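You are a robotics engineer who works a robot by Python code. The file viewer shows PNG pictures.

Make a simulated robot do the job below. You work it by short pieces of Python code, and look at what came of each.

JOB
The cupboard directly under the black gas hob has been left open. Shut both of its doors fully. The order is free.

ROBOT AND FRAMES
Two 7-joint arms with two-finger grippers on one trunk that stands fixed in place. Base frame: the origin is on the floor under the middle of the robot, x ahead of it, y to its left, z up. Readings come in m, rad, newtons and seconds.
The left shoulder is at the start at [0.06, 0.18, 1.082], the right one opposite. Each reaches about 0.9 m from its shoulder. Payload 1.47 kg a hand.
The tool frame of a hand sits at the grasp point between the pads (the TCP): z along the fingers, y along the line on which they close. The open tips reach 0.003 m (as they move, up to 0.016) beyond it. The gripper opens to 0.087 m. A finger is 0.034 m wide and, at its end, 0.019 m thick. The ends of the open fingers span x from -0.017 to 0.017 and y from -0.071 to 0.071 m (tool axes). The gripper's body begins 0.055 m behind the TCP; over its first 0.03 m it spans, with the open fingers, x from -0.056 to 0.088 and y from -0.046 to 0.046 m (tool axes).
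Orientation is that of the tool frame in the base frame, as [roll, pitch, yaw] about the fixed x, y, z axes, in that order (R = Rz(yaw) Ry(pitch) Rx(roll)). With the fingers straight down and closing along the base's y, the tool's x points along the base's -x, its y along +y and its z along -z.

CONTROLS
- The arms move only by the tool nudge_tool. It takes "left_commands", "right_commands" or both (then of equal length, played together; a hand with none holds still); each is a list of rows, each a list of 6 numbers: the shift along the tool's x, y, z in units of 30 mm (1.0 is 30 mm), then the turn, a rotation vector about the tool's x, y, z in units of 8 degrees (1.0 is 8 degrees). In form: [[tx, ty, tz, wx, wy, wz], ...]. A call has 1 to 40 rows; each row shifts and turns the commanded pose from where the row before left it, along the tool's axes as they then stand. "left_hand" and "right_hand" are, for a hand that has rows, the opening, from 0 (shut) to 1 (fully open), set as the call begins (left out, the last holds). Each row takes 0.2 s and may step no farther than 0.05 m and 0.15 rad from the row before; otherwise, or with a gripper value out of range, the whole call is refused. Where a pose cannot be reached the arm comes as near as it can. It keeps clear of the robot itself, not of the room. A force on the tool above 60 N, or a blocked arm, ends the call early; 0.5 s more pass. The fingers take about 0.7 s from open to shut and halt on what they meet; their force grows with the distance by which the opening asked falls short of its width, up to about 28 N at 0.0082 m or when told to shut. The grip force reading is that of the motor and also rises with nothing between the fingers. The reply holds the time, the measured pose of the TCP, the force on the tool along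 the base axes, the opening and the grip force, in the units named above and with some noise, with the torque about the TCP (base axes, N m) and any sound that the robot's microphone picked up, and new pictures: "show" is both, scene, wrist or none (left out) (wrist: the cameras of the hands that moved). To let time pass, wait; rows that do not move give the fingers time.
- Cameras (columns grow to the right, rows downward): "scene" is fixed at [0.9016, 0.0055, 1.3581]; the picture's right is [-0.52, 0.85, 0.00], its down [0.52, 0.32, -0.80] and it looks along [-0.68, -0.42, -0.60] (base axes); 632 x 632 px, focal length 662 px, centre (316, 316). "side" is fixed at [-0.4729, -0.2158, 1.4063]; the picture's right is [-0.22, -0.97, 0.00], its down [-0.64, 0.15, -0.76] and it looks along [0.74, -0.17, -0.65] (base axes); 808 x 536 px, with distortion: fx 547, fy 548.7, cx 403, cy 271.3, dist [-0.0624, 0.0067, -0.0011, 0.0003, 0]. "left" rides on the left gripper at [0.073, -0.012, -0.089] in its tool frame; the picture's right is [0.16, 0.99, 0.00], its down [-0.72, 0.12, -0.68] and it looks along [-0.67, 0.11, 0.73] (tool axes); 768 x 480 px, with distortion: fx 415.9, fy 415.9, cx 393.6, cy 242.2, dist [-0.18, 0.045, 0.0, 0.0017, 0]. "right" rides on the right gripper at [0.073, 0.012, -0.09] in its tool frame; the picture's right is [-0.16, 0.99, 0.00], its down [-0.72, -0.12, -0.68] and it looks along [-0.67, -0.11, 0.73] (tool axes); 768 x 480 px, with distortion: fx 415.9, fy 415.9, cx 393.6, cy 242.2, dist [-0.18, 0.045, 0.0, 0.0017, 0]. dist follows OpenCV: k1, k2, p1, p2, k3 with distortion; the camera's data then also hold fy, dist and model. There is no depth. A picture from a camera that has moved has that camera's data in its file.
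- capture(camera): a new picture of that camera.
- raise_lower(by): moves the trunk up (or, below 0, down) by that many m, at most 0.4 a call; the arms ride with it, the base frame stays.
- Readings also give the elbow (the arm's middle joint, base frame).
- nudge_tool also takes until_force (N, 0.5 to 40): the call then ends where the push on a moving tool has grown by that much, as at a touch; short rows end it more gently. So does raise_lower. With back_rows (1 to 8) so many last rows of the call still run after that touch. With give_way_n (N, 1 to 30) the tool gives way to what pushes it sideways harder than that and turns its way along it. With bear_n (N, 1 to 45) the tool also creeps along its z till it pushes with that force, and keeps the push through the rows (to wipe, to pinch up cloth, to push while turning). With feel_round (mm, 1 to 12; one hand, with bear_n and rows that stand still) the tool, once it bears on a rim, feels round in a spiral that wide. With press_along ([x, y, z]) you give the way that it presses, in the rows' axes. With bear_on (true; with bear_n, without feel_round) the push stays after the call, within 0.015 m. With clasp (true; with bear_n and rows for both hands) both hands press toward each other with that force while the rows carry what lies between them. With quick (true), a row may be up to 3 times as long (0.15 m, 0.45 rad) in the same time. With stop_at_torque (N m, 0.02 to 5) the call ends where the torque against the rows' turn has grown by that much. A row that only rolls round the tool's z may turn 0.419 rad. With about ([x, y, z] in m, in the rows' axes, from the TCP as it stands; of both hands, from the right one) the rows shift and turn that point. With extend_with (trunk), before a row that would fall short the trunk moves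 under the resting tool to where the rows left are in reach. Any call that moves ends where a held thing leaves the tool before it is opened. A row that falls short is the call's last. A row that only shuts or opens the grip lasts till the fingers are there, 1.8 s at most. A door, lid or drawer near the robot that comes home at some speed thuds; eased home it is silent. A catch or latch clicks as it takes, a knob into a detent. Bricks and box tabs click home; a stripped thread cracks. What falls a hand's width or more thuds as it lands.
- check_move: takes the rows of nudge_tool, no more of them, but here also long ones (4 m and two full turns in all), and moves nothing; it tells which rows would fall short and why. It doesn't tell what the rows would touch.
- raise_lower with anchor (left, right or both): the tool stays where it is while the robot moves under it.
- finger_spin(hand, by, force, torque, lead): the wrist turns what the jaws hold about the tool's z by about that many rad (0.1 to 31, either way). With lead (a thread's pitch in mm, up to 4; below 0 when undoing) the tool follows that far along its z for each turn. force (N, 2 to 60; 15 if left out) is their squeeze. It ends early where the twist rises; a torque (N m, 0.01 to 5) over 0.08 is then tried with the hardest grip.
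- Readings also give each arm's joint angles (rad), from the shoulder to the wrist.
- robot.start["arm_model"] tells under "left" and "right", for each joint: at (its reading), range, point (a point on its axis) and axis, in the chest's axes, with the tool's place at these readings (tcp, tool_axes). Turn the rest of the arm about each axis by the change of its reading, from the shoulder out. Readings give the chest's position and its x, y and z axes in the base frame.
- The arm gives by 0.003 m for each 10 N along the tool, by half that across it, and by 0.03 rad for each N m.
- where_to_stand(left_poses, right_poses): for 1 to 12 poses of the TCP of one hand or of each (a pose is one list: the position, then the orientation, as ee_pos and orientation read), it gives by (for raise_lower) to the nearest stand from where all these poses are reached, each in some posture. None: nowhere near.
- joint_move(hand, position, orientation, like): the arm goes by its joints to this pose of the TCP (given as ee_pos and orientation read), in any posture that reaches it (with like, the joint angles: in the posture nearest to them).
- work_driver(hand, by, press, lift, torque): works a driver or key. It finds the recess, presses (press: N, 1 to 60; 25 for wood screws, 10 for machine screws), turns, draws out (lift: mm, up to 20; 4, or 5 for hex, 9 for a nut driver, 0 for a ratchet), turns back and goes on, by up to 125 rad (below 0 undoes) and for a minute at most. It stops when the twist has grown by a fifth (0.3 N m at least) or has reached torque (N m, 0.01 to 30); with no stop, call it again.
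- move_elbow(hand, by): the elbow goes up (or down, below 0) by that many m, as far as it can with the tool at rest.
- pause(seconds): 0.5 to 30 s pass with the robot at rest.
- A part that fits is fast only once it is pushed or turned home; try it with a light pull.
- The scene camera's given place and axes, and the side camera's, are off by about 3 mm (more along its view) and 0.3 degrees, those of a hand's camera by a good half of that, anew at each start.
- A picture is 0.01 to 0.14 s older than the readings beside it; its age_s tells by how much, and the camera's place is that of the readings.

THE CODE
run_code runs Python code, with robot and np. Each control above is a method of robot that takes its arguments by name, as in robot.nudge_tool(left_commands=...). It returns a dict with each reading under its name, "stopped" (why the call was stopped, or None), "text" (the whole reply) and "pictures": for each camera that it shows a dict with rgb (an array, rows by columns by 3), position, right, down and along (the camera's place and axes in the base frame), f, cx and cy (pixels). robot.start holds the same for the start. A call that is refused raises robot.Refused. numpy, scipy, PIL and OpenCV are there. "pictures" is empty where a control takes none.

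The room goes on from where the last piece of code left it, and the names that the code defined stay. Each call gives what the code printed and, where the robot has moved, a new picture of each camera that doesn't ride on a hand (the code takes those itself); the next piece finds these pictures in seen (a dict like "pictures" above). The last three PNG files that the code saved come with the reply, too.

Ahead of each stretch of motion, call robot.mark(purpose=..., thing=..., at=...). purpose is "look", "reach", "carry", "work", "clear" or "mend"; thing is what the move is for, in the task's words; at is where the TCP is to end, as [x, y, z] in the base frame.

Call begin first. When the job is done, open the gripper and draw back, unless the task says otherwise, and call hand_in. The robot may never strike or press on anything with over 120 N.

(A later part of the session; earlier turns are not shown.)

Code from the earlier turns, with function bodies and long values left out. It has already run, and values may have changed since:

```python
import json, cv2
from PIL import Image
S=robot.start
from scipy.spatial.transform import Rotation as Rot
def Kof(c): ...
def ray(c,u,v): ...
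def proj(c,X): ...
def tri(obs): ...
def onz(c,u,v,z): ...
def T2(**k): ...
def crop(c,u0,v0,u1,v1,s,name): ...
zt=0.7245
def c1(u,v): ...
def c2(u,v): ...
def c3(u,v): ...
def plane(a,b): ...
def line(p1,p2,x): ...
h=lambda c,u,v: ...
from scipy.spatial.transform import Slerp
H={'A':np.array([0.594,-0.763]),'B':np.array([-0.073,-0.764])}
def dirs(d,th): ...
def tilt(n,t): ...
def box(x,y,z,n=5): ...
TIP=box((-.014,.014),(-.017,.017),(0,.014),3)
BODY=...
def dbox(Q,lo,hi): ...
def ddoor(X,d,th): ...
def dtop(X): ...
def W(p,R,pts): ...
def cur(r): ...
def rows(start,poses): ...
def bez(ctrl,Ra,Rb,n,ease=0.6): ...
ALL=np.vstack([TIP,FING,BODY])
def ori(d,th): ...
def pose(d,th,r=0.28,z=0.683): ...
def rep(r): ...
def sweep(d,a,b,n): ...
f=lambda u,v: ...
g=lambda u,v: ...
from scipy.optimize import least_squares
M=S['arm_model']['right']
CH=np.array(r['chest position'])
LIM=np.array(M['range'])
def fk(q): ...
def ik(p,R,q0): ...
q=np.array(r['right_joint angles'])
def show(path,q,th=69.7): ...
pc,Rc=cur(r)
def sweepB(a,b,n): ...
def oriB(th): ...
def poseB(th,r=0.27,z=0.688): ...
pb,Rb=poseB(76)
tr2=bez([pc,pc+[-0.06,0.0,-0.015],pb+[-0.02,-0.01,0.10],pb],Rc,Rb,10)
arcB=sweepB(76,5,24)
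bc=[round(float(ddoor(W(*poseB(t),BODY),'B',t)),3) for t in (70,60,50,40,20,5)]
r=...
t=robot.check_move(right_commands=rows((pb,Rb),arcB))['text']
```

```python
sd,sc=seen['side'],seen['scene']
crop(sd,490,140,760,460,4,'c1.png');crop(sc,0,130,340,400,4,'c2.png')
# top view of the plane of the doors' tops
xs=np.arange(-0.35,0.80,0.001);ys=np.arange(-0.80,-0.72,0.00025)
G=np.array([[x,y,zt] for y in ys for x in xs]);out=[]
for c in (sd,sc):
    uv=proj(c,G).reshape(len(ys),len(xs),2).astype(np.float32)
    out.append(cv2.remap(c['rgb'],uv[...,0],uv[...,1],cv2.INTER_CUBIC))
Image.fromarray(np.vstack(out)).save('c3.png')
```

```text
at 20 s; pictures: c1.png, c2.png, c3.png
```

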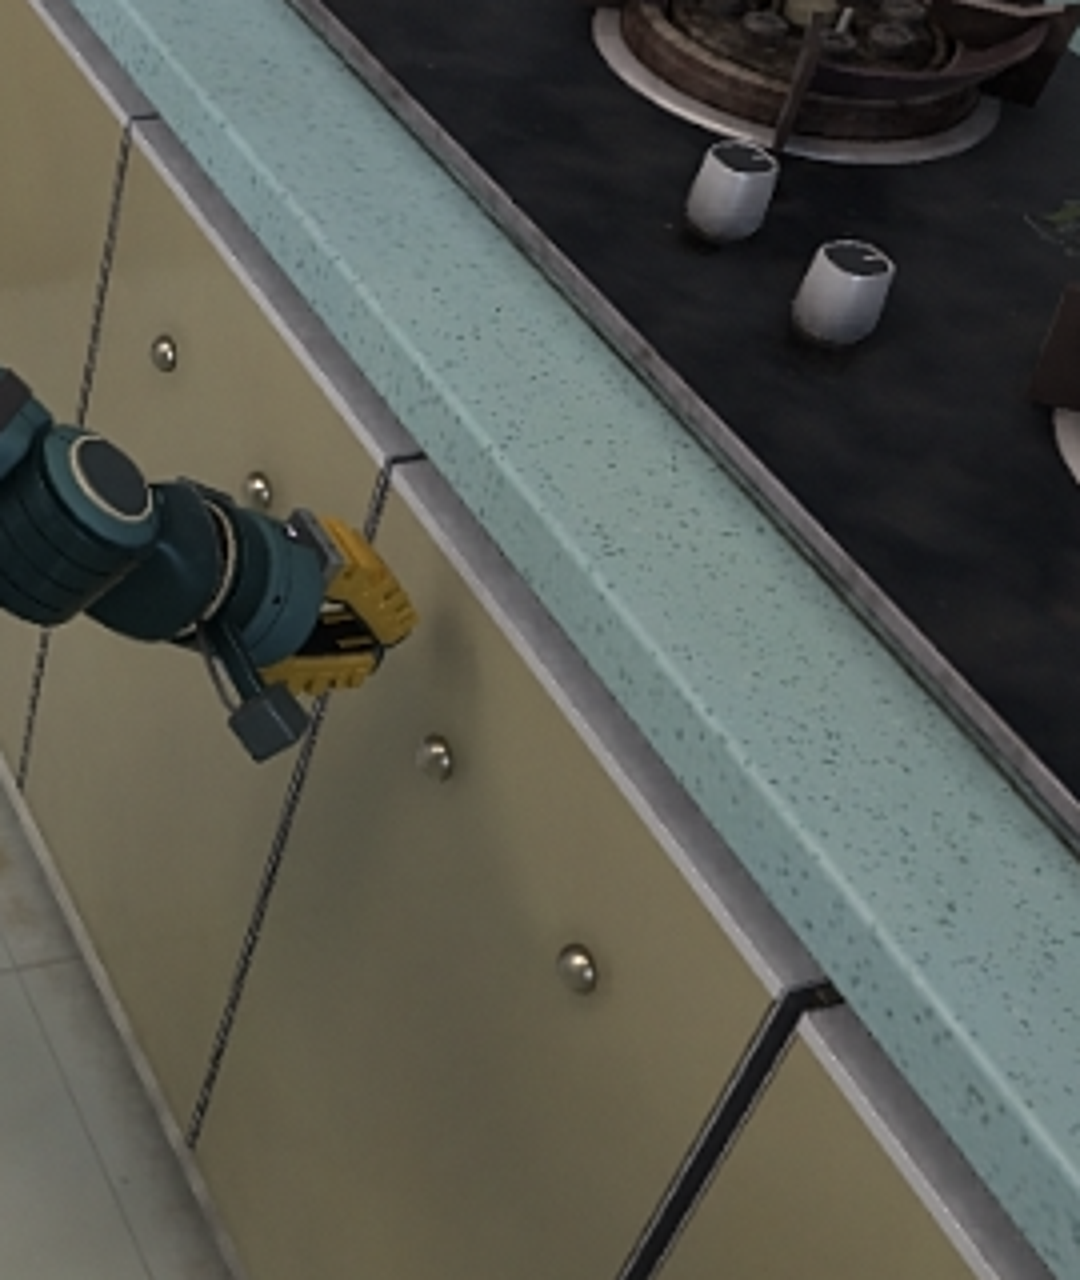

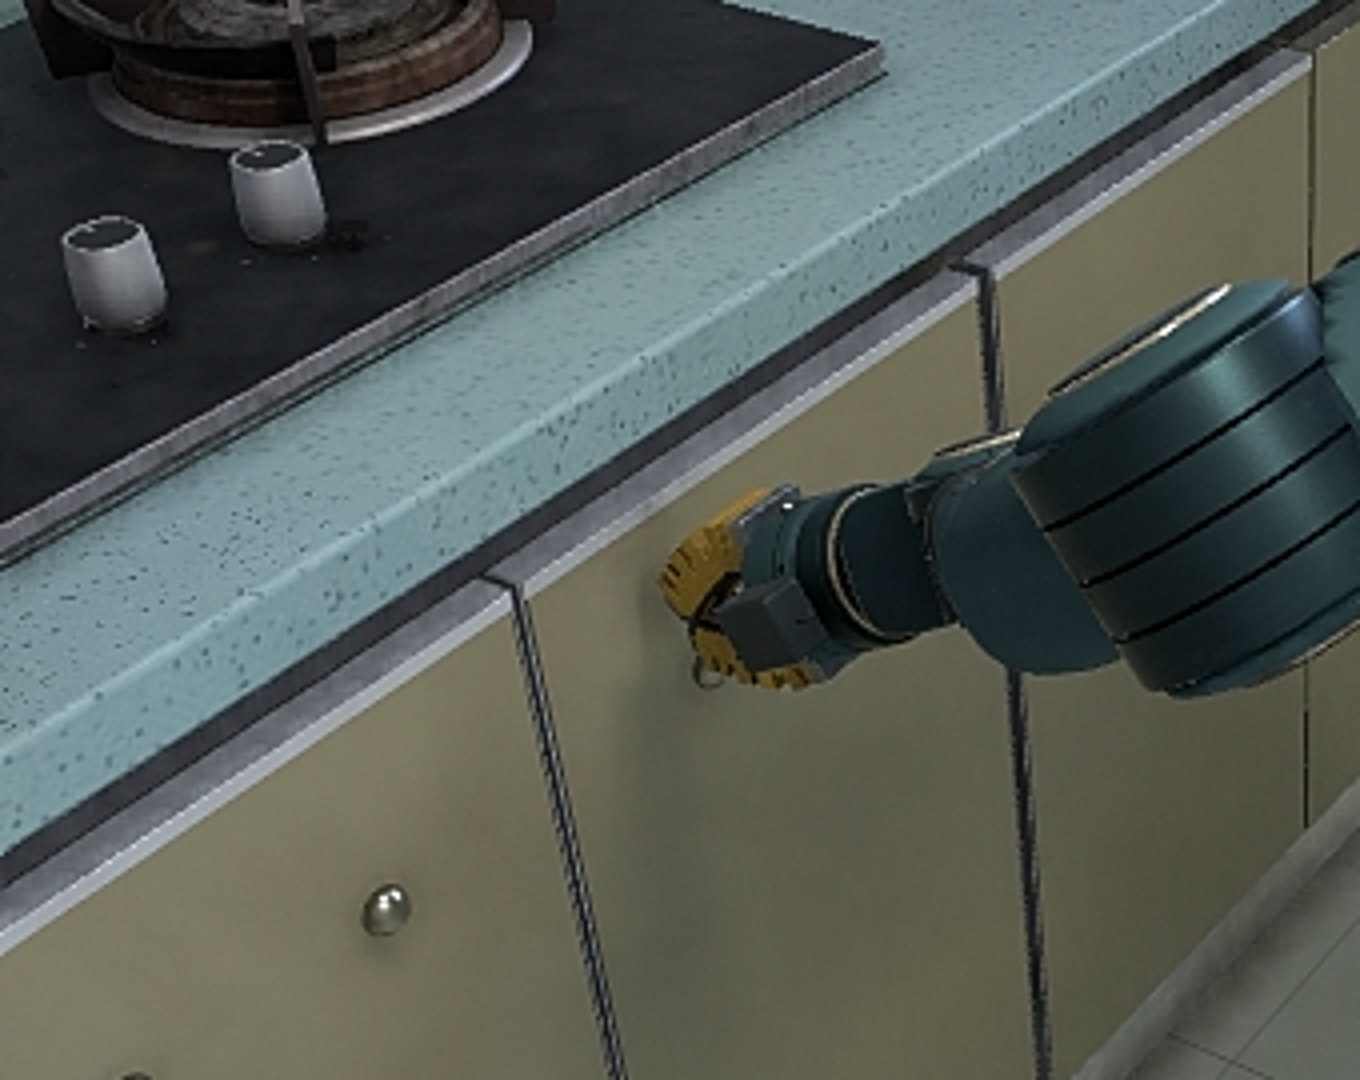

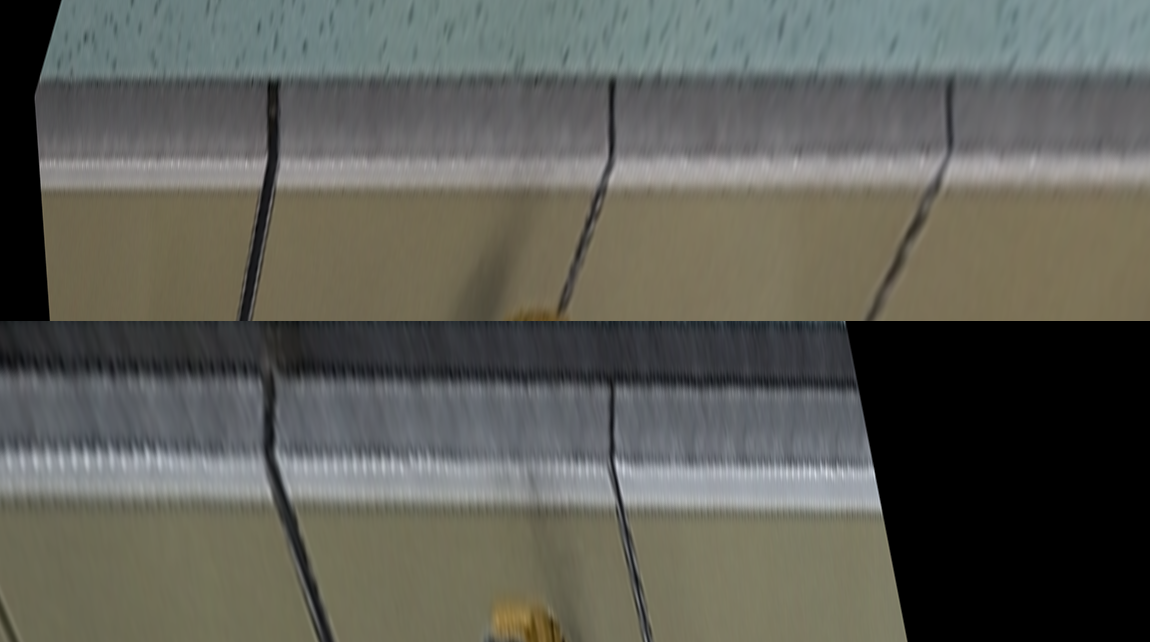

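```python
pe,Re=arcB[-1];pf=np.array([0.25,-0.58,0.76]);Rf=tilt(dirs('B',0)[1],45)
back=bez([pe,pe+[0.01,0.07,0.025],pf],Re,Rf,7,ease=0.4)
show(back,np.array(r['right_joint angles']),0)
t=robot.check_move(right_commands=rows((pe,Re),back))['text'];print(t)
if 'every row' in t:
    robot.mark(purpose='clear',thing='cupboard doors under the gas hob',at=pf.tolist())
    r=robot.nudge_tool(right_commands=rows((pe,Re),back),right_hand=1.0);rep(r)
```

```text
[ 0.197 -0.702  0.694] [ 0.4   1.65 -1.23  1.86  0.22 -0.71 -0.23] e0.000 w [ 0.197 -0.538  0.795] el [ 0.38 -0.33  0.98] d 0.479 door 0.041 top 0.056
[ 0.202 -0.681  0.703] [ 0.35  1.61 -1.21  1.94  0.17 -0.72 -0.22] e0.000 w [ 0.202 -0.521  0.81 ] el [ 0.39 -0.32  1.  ] d 0.459 door 0.062 top 0.066
[ 0.21  -0.657  0.715] [ 0.29  1.55 -1.19  2.02  0.12 -0.72 -0.21] e0.000 w [ 0.21  -0.502  0.828] el [ 0.4  -0.31  1.03] d 0.437 door 0.086 top 0.080
[ 0.22  -0.633  0.727] [ 0.23  1.49 -1.18  2.09  0.07 -0.71 -0.21] e0.000 w [ 0.22  -0.483  0.848] el [ 0.41 -0.29  1.05] d 0.416 door 0.110 top 0.096
[ 0.231 -0.611  0.74 ] [ 0.17  1.43 -1.17  2.16  0.02 -0.69 -0.21] e0.000 w [ 0.231 -0.467  0.867] el [ 0.41 -0.28  1.08] d 0.398 door 0.132 top 0.114
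[ 0.241 -0.593  0.751] [ 0.11  1.38 -1.16  2.2  -0.02 -0.66 -0.21] e0.000 w [ 0.241 -0.453  0.883] el [ 0.41 -0.27  1.11] d 0.384 door 0.152 top 0.131
[ 0.25 -0.58  0.76] [ 0.07  1.34 -1.16  2.23 -0.04 -0.63 -0.21] e0.000 w [ 0.25  -0.444  0.896] el [ 0.41 -0.26  1.13] d 0.375 door 0.166 top 0.144
every row is in reach
{'stopped': None, 'clock': 21.6, 'right_ee_pos': [0.2494, -0.5806, 0.7592], 'right_orientation': [-2.349, -0.003, 3.14], 'right_force': [0.2, 0.2, -0.7], 'right_torque': [-0.04, 0.04, -0.02], 'right_grip_width': 0.0874, 'right_gripper_force': 0.0, 'right_joint angles': [0.066, 1.349, -1.162, 2.234, -0.04, -0.628, -0.197], 'right_elbow': [0.4152, -0.2535, 1.1202], "right joints allow a turn about the tool's z of": [6.283, -3.84], 'chest position': [0.0301, -0.0006, 1.0817]}
[]
at 22 s; pictures: scene, side
```

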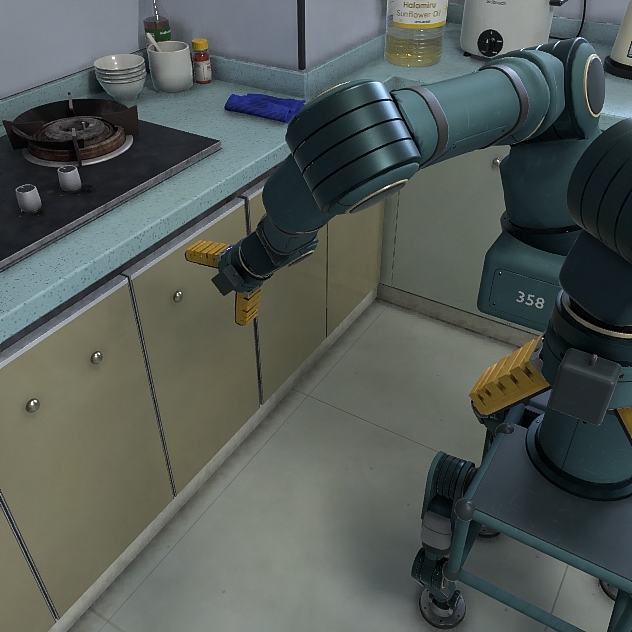

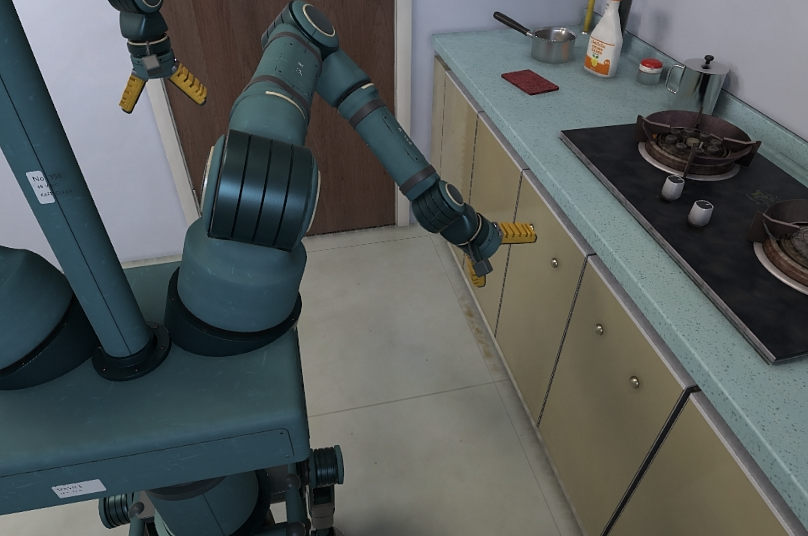

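Request:
hand_in()

```text
Handed in.
```

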